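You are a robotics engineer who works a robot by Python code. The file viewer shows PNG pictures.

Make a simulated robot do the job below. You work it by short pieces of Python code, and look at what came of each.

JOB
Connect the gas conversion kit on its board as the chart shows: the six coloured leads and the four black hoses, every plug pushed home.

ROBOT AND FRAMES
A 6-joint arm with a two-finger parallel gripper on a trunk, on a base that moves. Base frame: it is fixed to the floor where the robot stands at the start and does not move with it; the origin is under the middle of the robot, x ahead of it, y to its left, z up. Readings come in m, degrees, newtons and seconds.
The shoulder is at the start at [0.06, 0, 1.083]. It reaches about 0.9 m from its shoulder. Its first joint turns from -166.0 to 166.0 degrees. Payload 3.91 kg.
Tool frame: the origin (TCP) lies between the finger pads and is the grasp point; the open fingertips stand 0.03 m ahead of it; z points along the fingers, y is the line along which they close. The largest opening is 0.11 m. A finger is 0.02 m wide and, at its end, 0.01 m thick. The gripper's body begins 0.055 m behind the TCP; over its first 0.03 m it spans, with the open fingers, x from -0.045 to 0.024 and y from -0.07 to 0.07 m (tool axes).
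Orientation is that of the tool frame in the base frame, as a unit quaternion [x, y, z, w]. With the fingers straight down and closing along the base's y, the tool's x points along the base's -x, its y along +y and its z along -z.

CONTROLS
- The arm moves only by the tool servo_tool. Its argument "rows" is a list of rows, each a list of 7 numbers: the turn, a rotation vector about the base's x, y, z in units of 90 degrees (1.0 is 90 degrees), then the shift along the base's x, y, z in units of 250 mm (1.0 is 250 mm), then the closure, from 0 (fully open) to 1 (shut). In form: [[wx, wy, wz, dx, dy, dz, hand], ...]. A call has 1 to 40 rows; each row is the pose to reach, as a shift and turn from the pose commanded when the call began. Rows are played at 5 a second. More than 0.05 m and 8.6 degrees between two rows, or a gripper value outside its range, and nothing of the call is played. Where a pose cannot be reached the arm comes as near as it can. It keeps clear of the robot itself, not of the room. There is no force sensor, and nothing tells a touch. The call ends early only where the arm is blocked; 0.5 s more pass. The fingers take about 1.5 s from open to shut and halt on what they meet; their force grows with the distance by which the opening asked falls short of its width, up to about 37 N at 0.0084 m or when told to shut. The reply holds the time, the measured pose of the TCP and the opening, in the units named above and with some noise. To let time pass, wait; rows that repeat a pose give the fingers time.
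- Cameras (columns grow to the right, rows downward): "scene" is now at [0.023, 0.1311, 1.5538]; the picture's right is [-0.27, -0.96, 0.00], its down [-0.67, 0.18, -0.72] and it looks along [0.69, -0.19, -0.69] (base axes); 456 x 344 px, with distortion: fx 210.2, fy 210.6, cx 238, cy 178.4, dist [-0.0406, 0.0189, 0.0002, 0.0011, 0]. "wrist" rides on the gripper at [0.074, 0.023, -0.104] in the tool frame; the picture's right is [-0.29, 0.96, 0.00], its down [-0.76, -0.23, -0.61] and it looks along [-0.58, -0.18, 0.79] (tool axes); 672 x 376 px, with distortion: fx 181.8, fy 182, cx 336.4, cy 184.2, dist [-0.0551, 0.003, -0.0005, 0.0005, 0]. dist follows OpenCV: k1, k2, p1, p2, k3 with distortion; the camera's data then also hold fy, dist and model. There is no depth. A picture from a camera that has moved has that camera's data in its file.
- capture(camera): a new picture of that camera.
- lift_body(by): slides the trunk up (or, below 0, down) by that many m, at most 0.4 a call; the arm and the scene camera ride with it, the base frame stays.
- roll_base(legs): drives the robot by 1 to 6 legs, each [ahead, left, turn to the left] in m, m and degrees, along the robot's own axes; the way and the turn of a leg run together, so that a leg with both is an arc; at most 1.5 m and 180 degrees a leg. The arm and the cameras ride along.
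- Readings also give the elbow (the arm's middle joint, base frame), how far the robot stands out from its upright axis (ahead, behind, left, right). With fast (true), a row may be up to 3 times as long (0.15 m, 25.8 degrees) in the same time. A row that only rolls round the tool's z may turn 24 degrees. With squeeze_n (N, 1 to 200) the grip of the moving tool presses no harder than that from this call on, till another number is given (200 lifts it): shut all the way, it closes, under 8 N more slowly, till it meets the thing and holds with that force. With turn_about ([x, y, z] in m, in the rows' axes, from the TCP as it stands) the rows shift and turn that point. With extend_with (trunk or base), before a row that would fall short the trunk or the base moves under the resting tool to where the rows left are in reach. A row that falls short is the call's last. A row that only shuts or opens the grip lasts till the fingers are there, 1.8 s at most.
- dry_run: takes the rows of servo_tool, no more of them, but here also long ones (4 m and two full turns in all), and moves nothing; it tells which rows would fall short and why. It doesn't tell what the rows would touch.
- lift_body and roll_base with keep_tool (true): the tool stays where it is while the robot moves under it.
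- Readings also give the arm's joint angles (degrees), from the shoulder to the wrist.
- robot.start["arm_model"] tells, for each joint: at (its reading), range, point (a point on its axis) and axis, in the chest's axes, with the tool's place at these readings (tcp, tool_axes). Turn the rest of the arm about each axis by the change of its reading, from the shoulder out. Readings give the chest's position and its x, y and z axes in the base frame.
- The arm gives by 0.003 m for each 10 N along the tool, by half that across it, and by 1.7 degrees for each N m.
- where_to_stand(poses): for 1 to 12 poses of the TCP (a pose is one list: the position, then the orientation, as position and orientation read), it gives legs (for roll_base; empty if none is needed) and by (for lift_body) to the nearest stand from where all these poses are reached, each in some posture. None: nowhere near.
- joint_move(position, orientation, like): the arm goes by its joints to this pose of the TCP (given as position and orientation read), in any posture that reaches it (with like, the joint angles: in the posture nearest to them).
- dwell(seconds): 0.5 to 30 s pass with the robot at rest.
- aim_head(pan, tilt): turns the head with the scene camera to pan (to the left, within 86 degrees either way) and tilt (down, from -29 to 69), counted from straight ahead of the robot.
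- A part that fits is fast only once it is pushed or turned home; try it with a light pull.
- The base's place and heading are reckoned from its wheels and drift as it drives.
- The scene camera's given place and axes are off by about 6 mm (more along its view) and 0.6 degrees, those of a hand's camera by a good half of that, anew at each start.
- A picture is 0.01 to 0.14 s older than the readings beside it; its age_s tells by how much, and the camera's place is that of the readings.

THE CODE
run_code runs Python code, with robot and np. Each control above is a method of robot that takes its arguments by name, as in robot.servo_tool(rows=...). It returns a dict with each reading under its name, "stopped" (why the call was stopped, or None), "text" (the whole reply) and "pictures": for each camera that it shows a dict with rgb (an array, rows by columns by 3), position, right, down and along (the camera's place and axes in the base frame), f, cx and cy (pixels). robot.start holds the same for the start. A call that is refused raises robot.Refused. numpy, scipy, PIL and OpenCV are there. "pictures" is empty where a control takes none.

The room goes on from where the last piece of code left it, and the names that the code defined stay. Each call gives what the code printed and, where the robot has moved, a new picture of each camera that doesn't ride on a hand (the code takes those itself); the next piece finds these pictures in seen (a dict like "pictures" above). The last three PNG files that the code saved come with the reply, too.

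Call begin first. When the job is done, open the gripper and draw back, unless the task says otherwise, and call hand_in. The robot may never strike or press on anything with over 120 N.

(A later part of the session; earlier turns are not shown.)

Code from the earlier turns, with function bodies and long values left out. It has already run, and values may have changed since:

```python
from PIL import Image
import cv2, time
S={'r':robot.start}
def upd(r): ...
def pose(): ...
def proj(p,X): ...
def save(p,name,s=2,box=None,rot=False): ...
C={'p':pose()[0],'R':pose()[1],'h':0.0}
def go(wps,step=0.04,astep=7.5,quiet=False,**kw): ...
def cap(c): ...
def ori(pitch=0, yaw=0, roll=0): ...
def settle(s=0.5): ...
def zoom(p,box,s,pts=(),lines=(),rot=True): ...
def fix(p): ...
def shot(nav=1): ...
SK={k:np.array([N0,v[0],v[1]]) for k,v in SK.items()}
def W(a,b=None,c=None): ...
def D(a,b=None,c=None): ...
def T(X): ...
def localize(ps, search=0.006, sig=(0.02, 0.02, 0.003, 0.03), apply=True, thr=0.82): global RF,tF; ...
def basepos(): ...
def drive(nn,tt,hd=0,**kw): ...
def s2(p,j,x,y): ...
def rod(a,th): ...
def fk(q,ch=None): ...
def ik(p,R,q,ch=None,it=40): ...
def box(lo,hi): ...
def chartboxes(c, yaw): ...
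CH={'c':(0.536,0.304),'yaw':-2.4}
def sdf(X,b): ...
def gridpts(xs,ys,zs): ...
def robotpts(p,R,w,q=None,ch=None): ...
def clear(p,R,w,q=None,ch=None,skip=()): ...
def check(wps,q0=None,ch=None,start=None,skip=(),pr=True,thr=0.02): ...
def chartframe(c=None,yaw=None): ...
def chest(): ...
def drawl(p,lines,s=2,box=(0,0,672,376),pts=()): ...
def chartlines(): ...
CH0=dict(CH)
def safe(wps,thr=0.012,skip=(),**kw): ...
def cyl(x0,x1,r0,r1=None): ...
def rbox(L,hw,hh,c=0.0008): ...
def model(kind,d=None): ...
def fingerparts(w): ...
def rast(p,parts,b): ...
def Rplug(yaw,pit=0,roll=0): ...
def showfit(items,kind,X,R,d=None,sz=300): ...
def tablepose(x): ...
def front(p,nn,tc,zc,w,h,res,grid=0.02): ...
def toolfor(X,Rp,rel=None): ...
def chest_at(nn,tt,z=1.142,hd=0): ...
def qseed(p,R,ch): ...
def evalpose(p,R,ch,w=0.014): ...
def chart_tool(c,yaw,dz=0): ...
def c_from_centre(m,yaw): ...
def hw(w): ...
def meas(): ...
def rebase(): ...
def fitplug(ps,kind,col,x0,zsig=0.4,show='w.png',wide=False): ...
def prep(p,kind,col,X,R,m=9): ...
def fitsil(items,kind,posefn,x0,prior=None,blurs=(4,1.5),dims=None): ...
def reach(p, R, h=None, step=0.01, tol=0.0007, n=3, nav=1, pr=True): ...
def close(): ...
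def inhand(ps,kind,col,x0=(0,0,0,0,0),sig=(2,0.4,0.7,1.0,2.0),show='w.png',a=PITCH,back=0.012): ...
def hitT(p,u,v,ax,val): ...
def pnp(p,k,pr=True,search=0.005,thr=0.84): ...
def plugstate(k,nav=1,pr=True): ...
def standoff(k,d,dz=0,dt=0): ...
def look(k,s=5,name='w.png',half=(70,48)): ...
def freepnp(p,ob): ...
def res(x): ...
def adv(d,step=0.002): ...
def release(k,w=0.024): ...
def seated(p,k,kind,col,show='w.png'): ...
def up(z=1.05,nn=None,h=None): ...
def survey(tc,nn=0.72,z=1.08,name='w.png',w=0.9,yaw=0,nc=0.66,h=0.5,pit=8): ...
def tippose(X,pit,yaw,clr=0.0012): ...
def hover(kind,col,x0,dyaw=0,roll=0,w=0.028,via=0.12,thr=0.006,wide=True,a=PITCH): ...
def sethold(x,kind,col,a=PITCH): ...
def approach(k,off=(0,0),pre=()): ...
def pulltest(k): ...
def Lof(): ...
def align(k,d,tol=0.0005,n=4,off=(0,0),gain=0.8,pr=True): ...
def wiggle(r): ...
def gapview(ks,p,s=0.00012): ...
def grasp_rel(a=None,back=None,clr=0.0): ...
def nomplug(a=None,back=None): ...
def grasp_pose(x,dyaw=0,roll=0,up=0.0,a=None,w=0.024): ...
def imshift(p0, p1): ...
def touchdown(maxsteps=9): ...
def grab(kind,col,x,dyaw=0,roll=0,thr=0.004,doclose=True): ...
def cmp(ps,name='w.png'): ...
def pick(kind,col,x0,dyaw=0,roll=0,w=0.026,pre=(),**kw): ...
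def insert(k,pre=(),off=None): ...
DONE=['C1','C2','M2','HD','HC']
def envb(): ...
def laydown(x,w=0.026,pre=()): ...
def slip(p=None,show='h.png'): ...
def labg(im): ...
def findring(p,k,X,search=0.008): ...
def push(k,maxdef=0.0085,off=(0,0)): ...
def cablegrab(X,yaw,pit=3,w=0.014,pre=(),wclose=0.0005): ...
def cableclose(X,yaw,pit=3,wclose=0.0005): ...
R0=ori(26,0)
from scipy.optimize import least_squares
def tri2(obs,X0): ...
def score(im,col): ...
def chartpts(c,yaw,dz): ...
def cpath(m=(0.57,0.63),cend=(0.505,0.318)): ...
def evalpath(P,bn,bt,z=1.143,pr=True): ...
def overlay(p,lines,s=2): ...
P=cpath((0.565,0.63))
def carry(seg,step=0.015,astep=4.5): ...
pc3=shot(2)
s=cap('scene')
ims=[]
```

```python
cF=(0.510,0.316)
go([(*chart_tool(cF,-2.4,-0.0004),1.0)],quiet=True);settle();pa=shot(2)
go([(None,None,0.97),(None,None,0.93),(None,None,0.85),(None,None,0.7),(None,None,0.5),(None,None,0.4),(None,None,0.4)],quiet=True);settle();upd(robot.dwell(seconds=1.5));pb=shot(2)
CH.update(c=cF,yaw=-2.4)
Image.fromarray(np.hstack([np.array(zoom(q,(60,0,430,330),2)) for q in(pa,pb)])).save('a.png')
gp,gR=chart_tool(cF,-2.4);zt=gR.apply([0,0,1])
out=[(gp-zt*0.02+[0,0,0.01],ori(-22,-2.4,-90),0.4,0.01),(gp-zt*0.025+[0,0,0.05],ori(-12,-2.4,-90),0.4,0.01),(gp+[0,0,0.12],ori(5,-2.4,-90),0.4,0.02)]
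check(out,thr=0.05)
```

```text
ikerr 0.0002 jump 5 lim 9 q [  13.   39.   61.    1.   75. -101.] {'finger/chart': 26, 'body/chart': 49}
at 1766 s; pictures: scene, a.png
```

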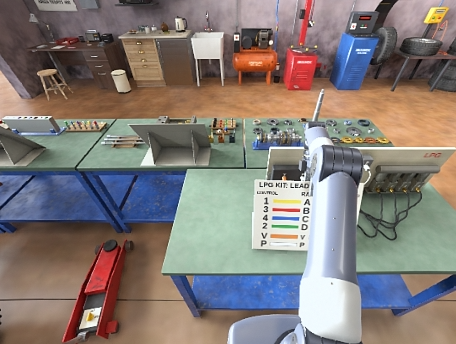

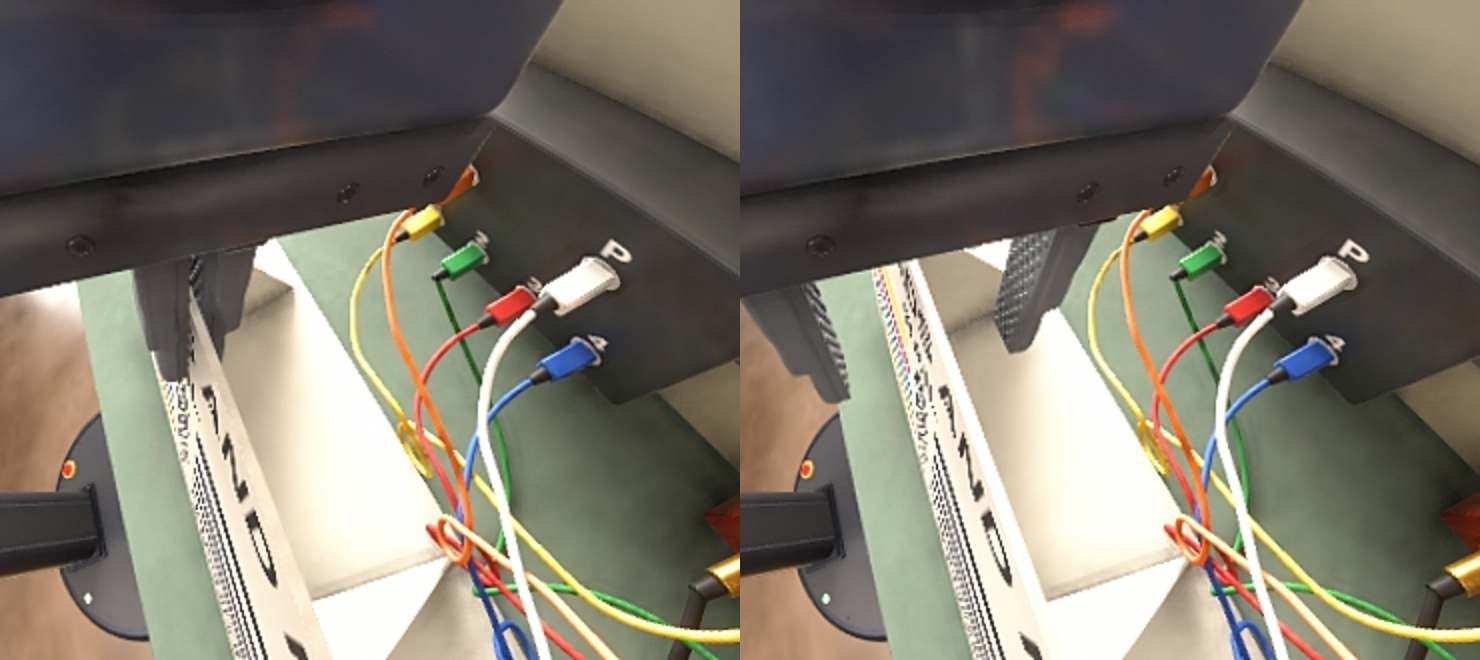

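```python
safe(out,quiet=True,astep=5)
safe([(W(0.66,0.30,1.22),ori(10,0),0.4)],quiet=True,astep=8);settle();p=shot(3);localize([p],0.015,thr=0.75)
L=chartlines();CH.update(CH0);L0=[(a,(0,200,0)) for a,_ in chartlines()];CH.update(c=cF,yaw=-2.4)
overlay(p,L+L0).save('a.png')
safe([(W(0.77,0.22,1.16),ori(10,0),1.0)],quiet=True,astep=8);settle();p2=shot(3);save(p2,'b.png',2,rot=True)
```

```text
too few rings 0
at 1774 s; pictures: scene, a.png, b.png
```

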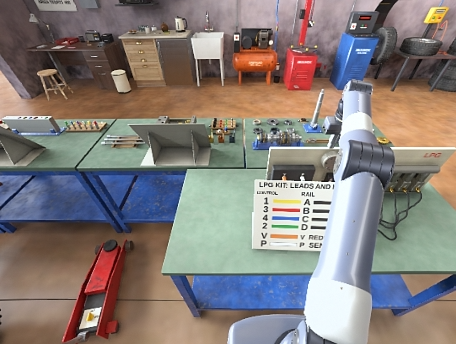

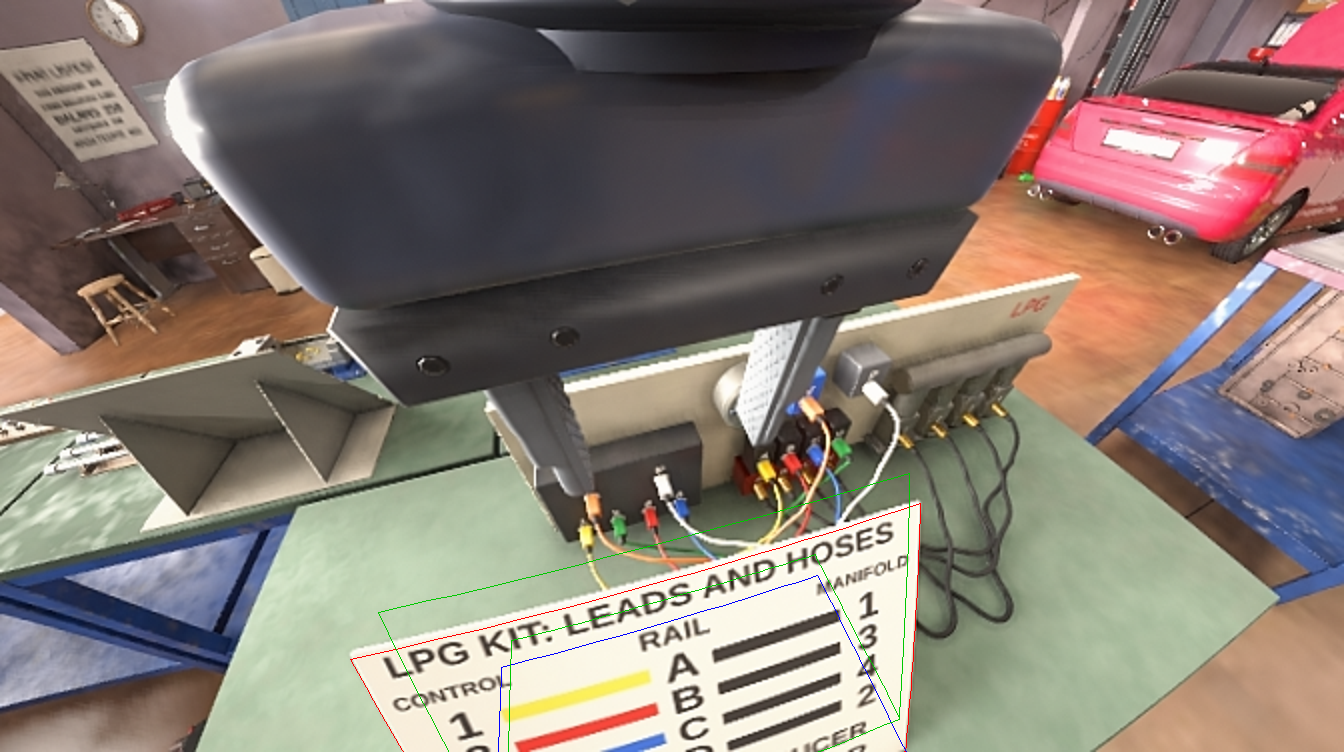

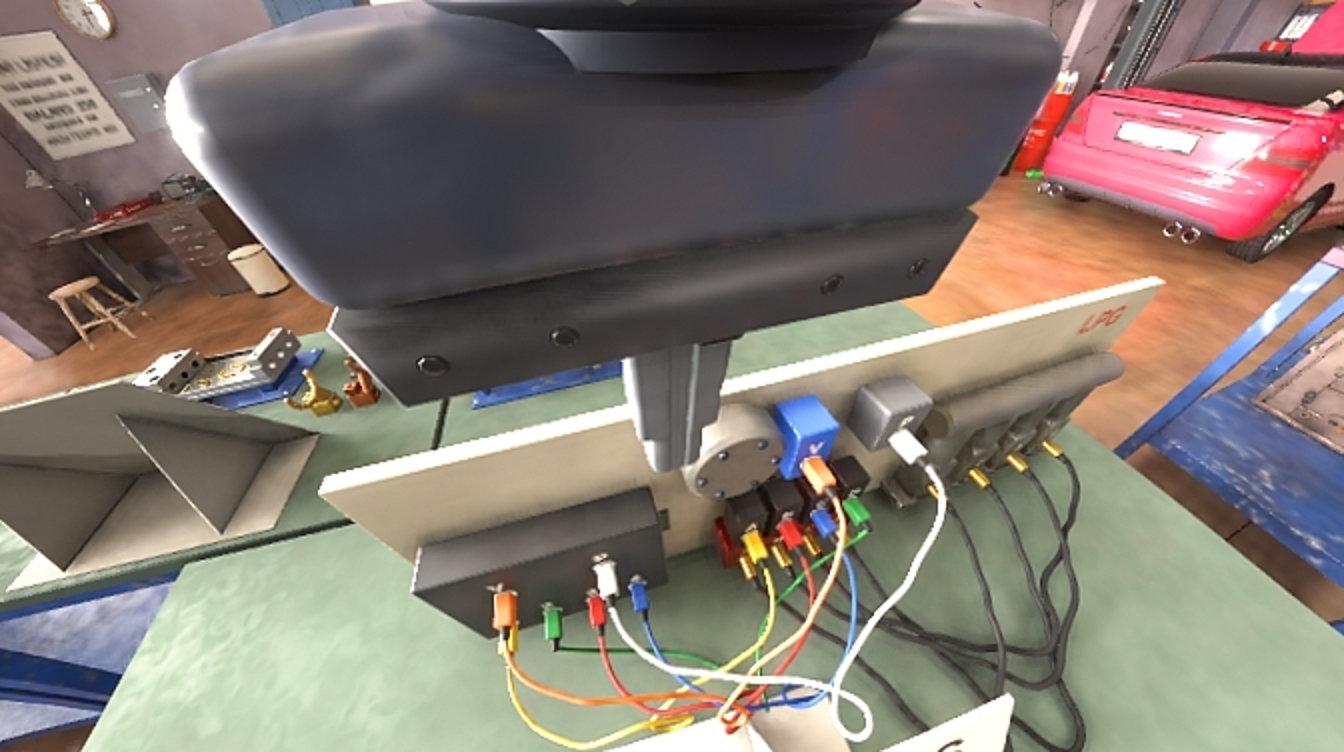

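```python
st=robot.start['pictures']['scene']
Image.fromarray(st['rgb']).resize((1368,1032),Image.BICUBIC).save('st.png')
zoom(p2,(120,0,440,170),4,pts=[(proj(p2,W(SK[k]+[-0.026,0,0]))[0],(255,0,255)) for k in DONE]).save('b.png')
safe([(W(0.76,0.0,1.16),ori(20,0),1.0)],quiet=True)
drive(0.09,0.0)
safe([(W(0.72,-0.14,1.14),ori(26,0),1.0)],quiet=True);settle();p=shot(3);localize([p],0.015);localize([p]);save(p,'a.png',2,rot=True)
```

```text
NOT SAFE ikerr 0.2863 jump 5 lim 0 [ 37.  88.   2.  13. 115. -30.] {}
Traceback (most recent call last):
  File "code184", line 4, in <module>
    safe([(W(0.76,0.0,1.16),ori(20,0),1.0)],quiet=True)
    ~~~~^^^^^^^^^^^^^^^^^^^^^^^^^^^^^^^^^^^^^^^^^^^^^^^
  File "code35", line 6, in safe
    print('NOT SAFE ikerr %.4f jump %.0f lim %.0f'%(c['bad'],c['jump'],c['lim']),c['q'][JI].round(0),c['low']);raise RuntimeError('unsafe')
                                                                                                               ^^^^^^^^^^^^^^^^^^^^^^^^^^^^
RuntimeError: unsafe
at 1774 s; pictures: st.png, b.png
```

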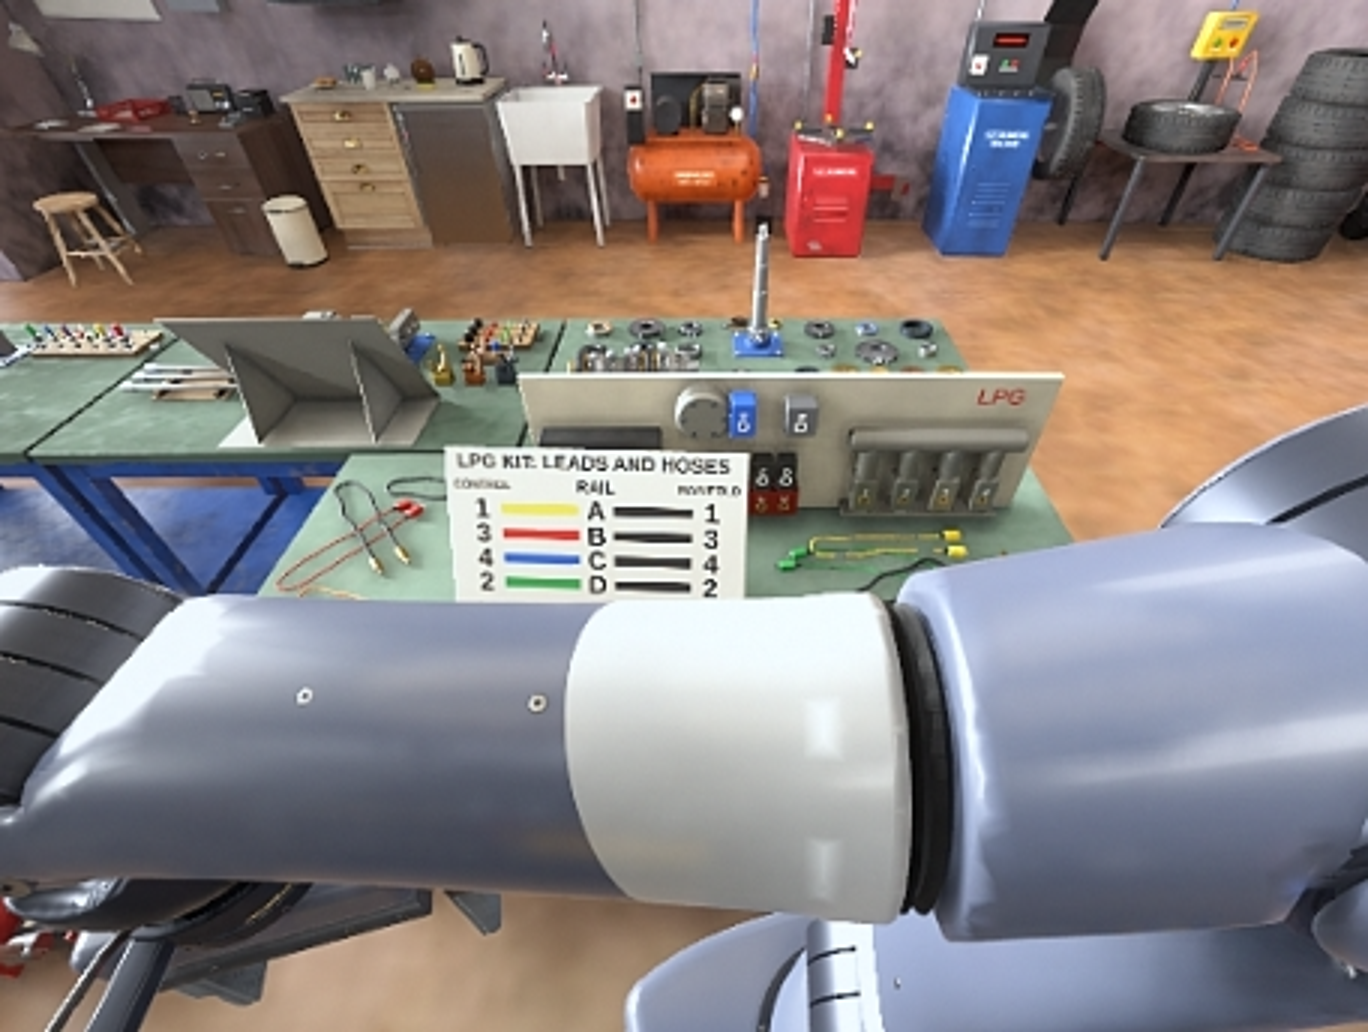

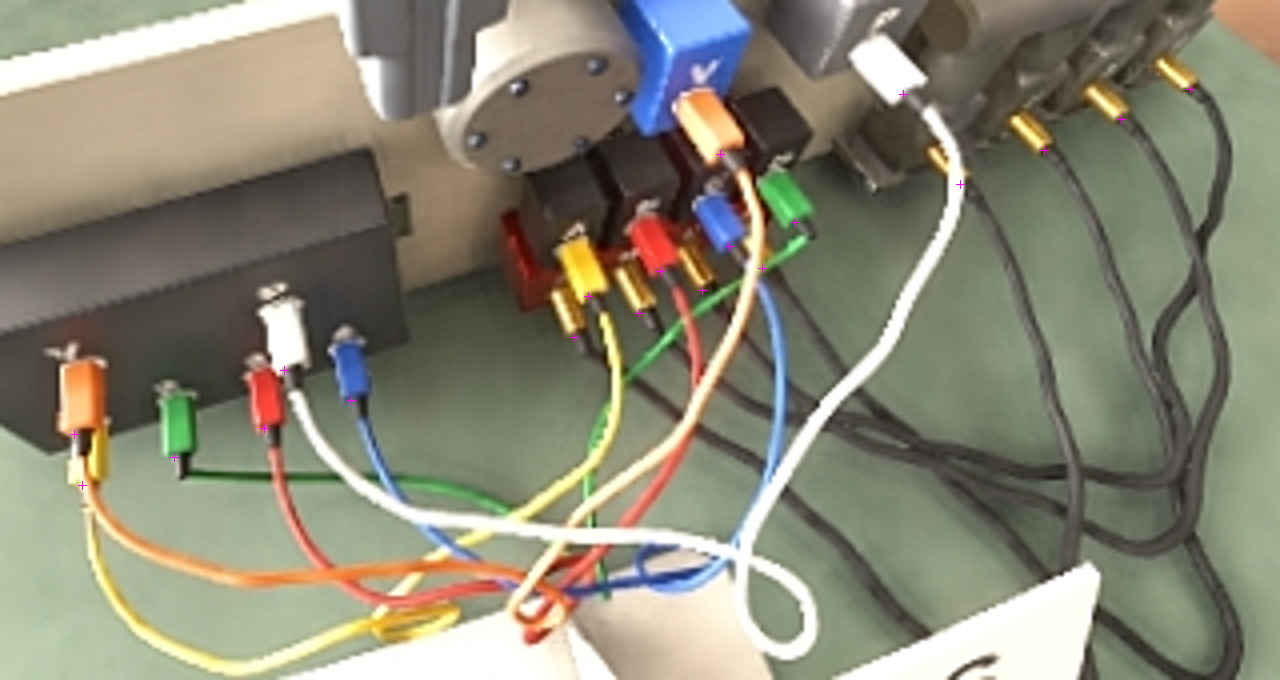

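```python
K=np.array([[210.2,0,238],[0,210.6,178.4],[0,0,1]]);dist=np.array([-0.0406,0.0189,0.0002,0.0011,0])
Rc=np.array([st['right'],st['down'],st['along']]).T;Pc=np.array(st['position'])
def ray(uv):
    x=cv2.undistortPoints((np.array([[uv]],float)/3-0.5),K,dist)[0,0];return Rc@np.r_[x,1]
def atz(uv,z): r=ray(uv);return Pc+r*(z-Pc[2])/r[2]
A=np.array([atz((742,424),0.990),atz((801,425),0.988),atz((762,478),0.88),atz((787,478),0.88),atz((521,377),1.058),atz((1063,377),1.058)])[:,:2]
B=np.array([SK['V'],SK['P'],SK['RC'],SK['RD'],[0.866,0.45,0],[0.866,-0.425,0]])[:,:2]
def tf(x,A): c,s=np.cos(x[2]),np.sin(x[2]);return A@np.array([[c,s],[-s,c]])+x[:2]
r=least_squares(lambda x:(tf(x,A)-B).ravel(),[0,0,0.27]);print(r.x,np.abs(r.fun).max())
tc=tf(r.x,np.array([atz((444,447),1.044),atz((748,453),1.044)])[:,:2]);print('start top corners',tc,tc.mean(0))
for c_,nm in[(CH0['c'],'CH0'),(cF,'now')]:
    o,Rl=chartframe(c_,-2.4);print(nm,o+Rl.apply([0,0,0.305]))
safe([(W(0.74,0.30,1.18),ori(26,0),1.0)],quiet=True)
drive(0.085,0.0)
safe([(W(0.72,-0.14,1.14),ori(26,0),1.0)],quiet=True);settle();p=shot(3);localize([p],0.015);localize([p]);save(p,'a.png',2,rot=True)
```

```text
[-0.0019  0.0036  0.2673] 0.01579922962214475
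start top corners [[0.6938 0.5085]
 [0.6775 0.0897]] [0.6856 0.2991]
CH0 [0.6884 0.2976 1.0441]
now [0.6624 0.3096 1.0441]
base (array([0.0848, 0.0156]), np.float64(0.028162172829077292)) None tcp [ 0.757  -0.1241  1.1799]
loc: 7 rings d mm [ 0.5  0.8 -0.4] yaw 0.03 rms 0.11
loc: 7 rings d mm [ 0.1  0.1 -0.1] yaw 0.01 rms 0.11
at 1780 s; pictures: scene, a.png
```

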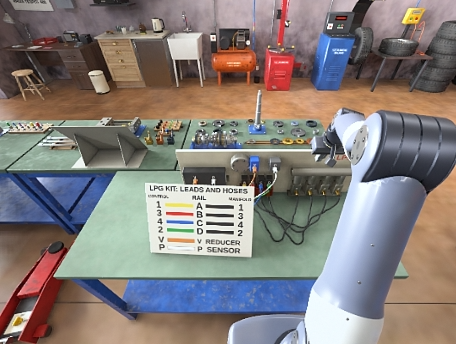

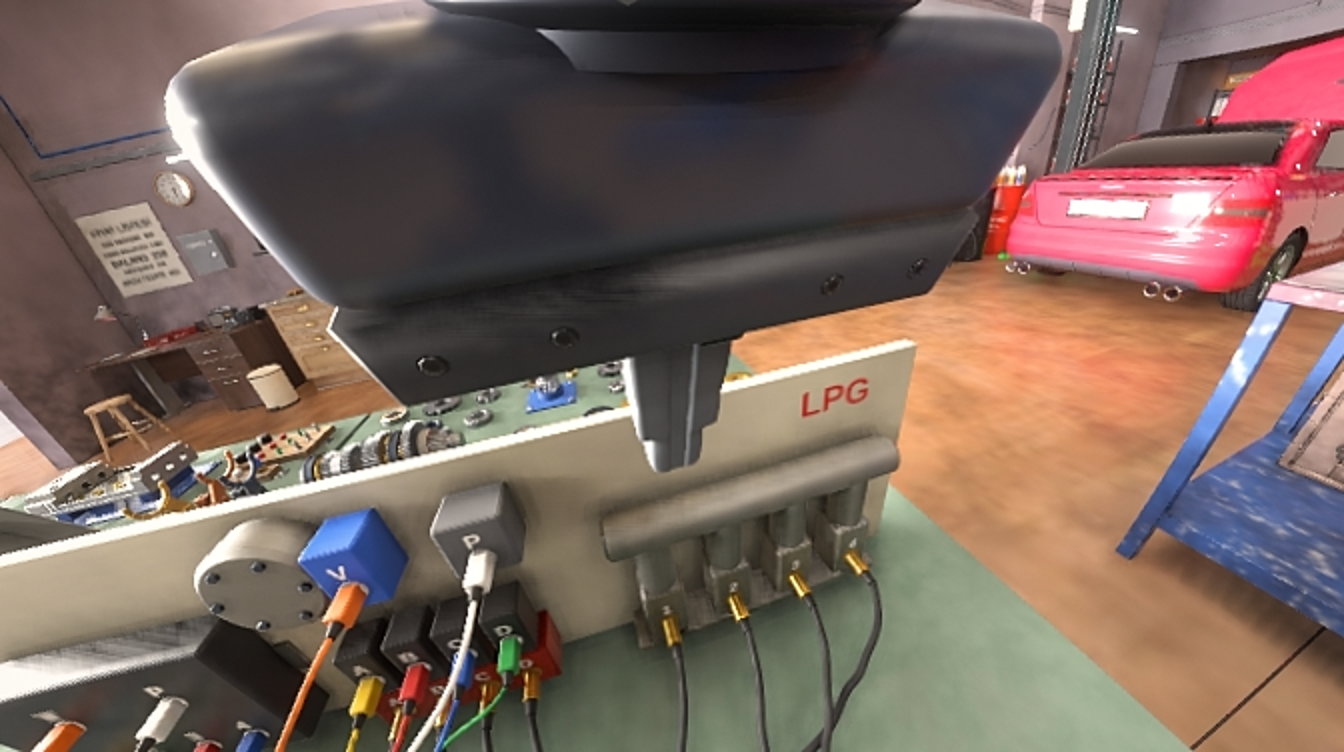

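```python
safe([(W(0.775,-0.15,1.05),R0,1.0),(W(0.78,-0.15,0.96),R0,1.0)],quiet=True,step=0.025);settle();p=shot(3);save(p,'a.png',2,rot=True)
Image.fromarray(gapview(['HA','HB','HC','HD'],p)).save('w.png')
i1=gapview(['RA','RB','RC','RD'],p)[340:];i2=gapview(['M1','M2','M3','M4'],p)[340:]
Image.fromarray(np.vstack([i1,i2]) if i1.shape==i2.shape else np.hstack([i1,i2])).save('w2.png')
```

```text
at 1783 s; pictures: scene, a.png, w.png, w2.png
```

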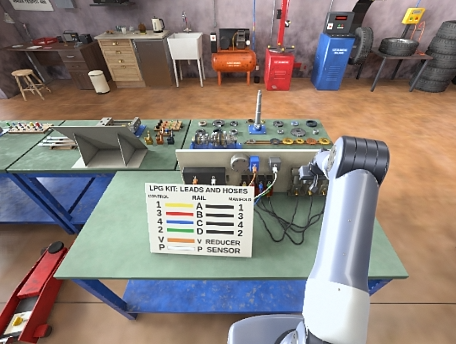

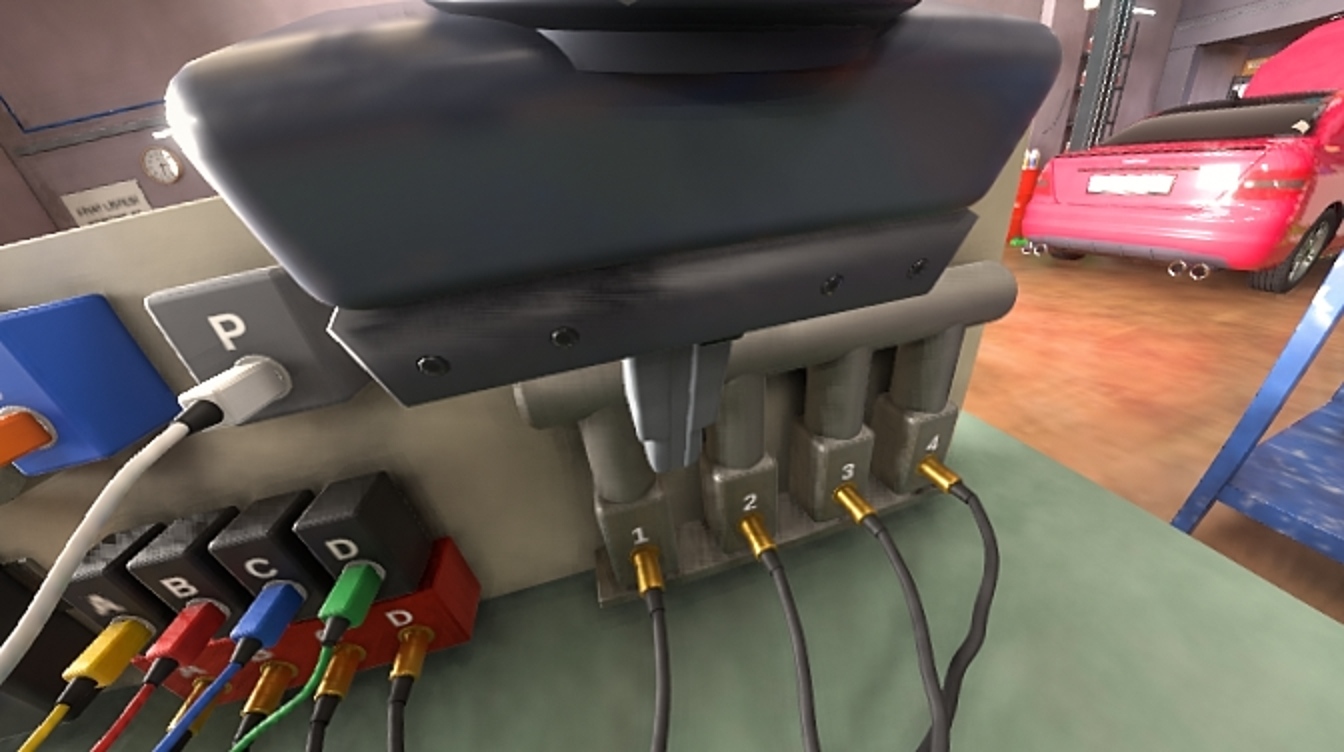

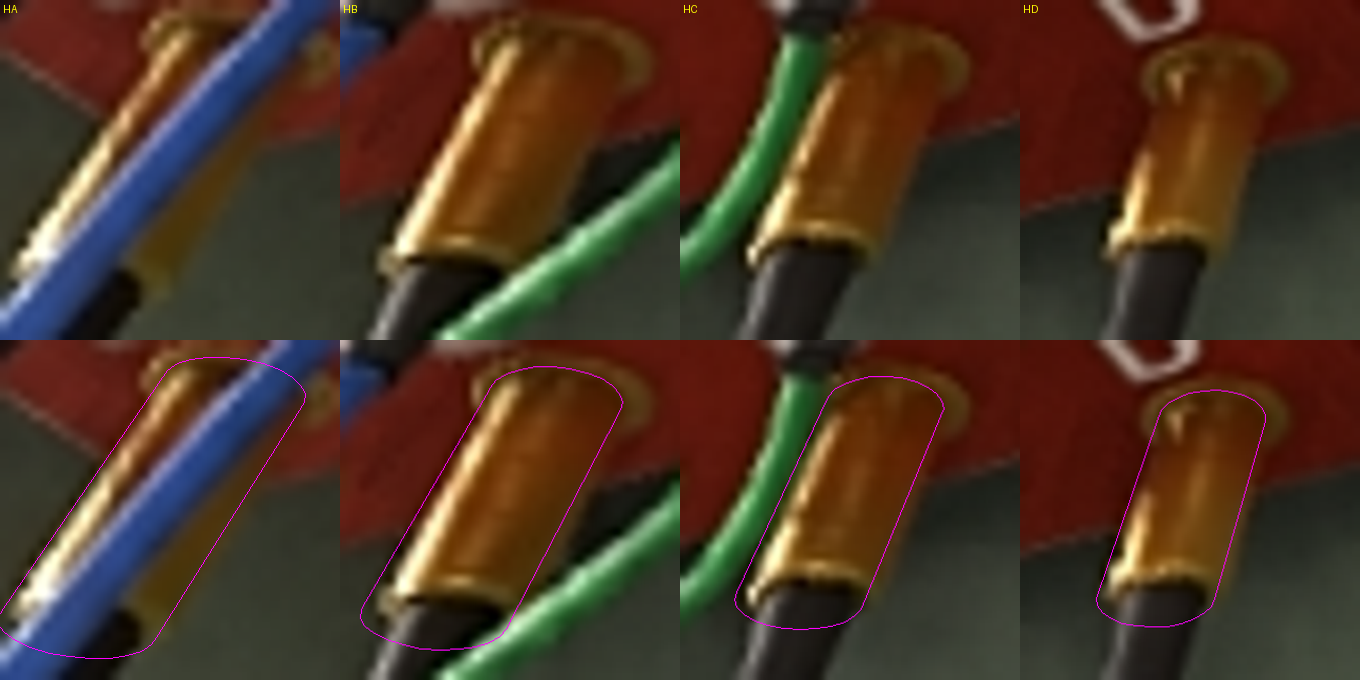

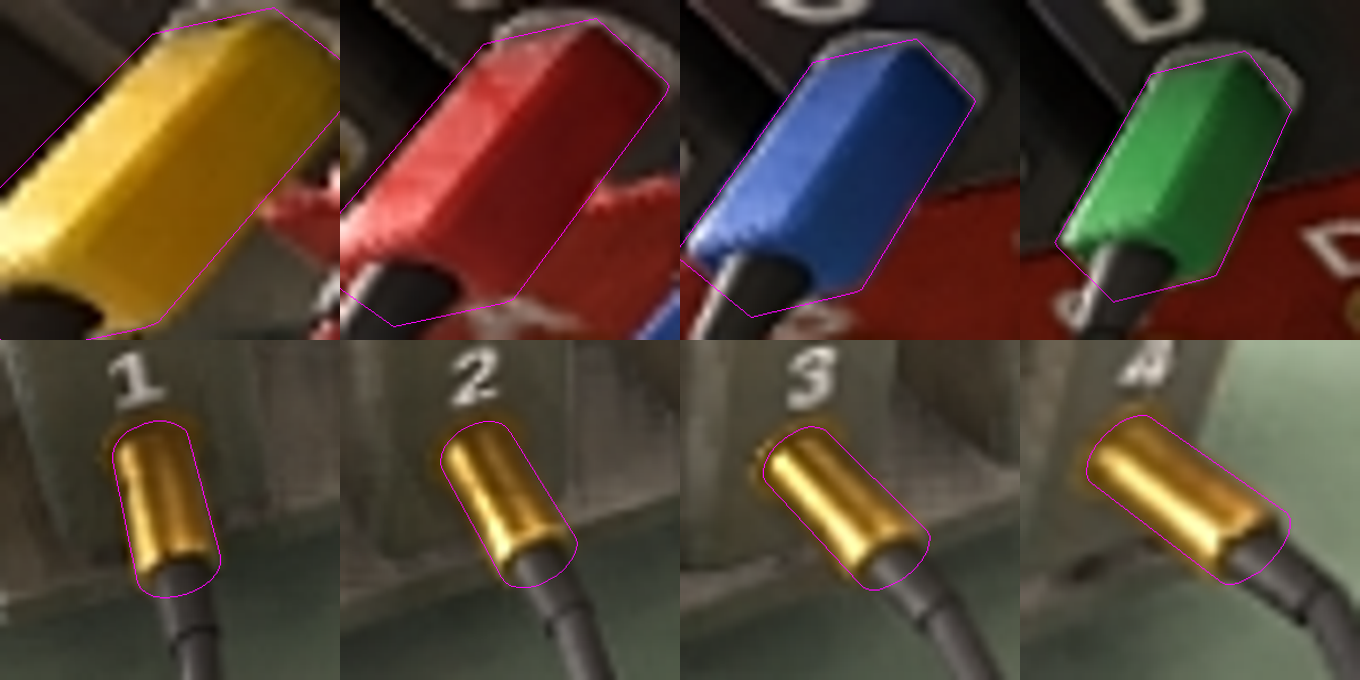

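```python
safe([(W(0.76,-0.17,1.08),R0,1.0),(W(0.62,-0.22,1.2),ori(15,0),0.0),(W(0.52,-0.25,1.25),ori(10,0),0.0)],quiet=True);settle()
drive(-0.03,0.0);upd(robot.dwell(seconds=3.0));print(S['r']['width'],T(pose()[0]))
s=cap('scene');Image.fromarray(s['rgb']).crop((80,110,400,290)).resize((1280,720),Image.BICUBIC).save('a.png')
```

```text
base (array([-0.0331, -0.0024]), np.float64(-0.31071808262624145)) None tcp [ 0.4059 -0.2652  1.2524]
0.1095 [ 0.406  -0.2652  1.2523]
at 1792 s; pictures: scene, a.png
```

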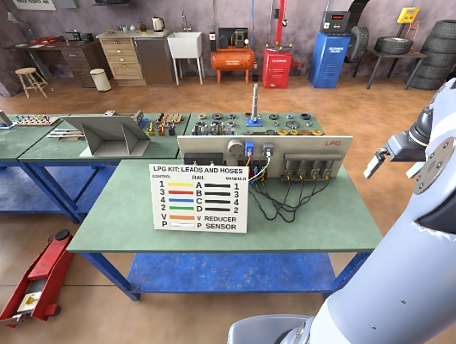

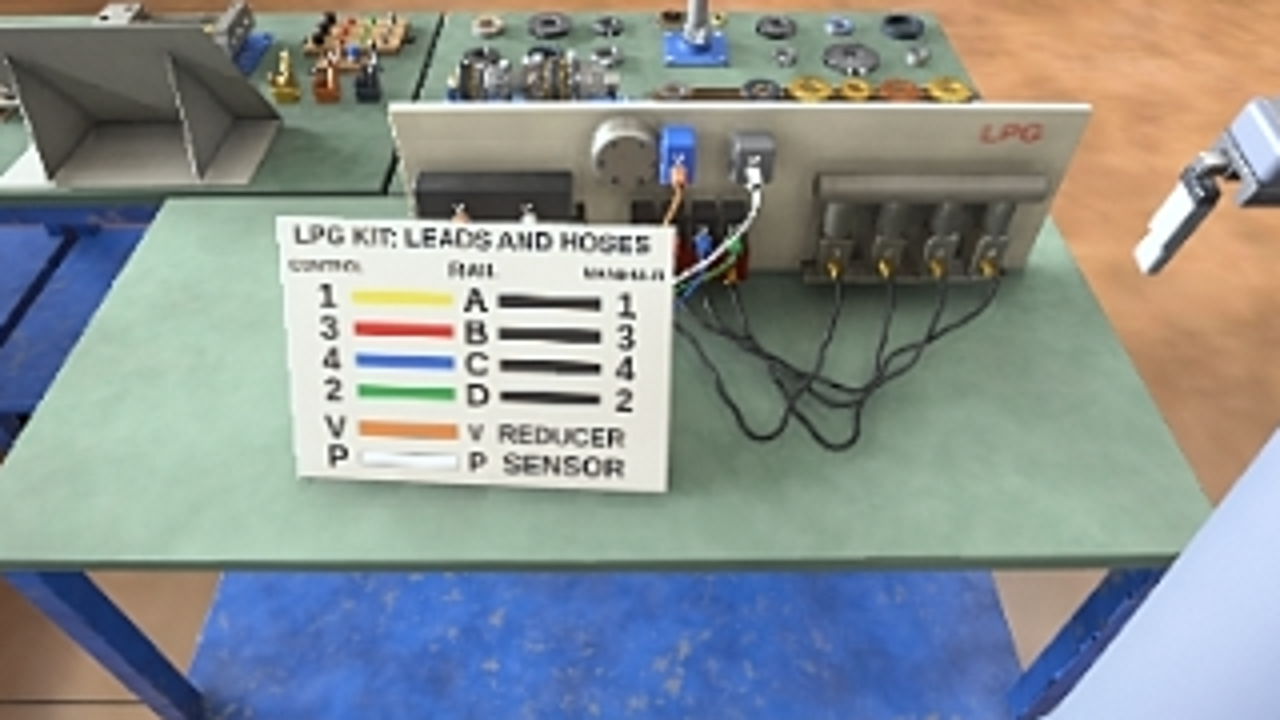

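Request:
hand_in()

```text
Handed in.
```

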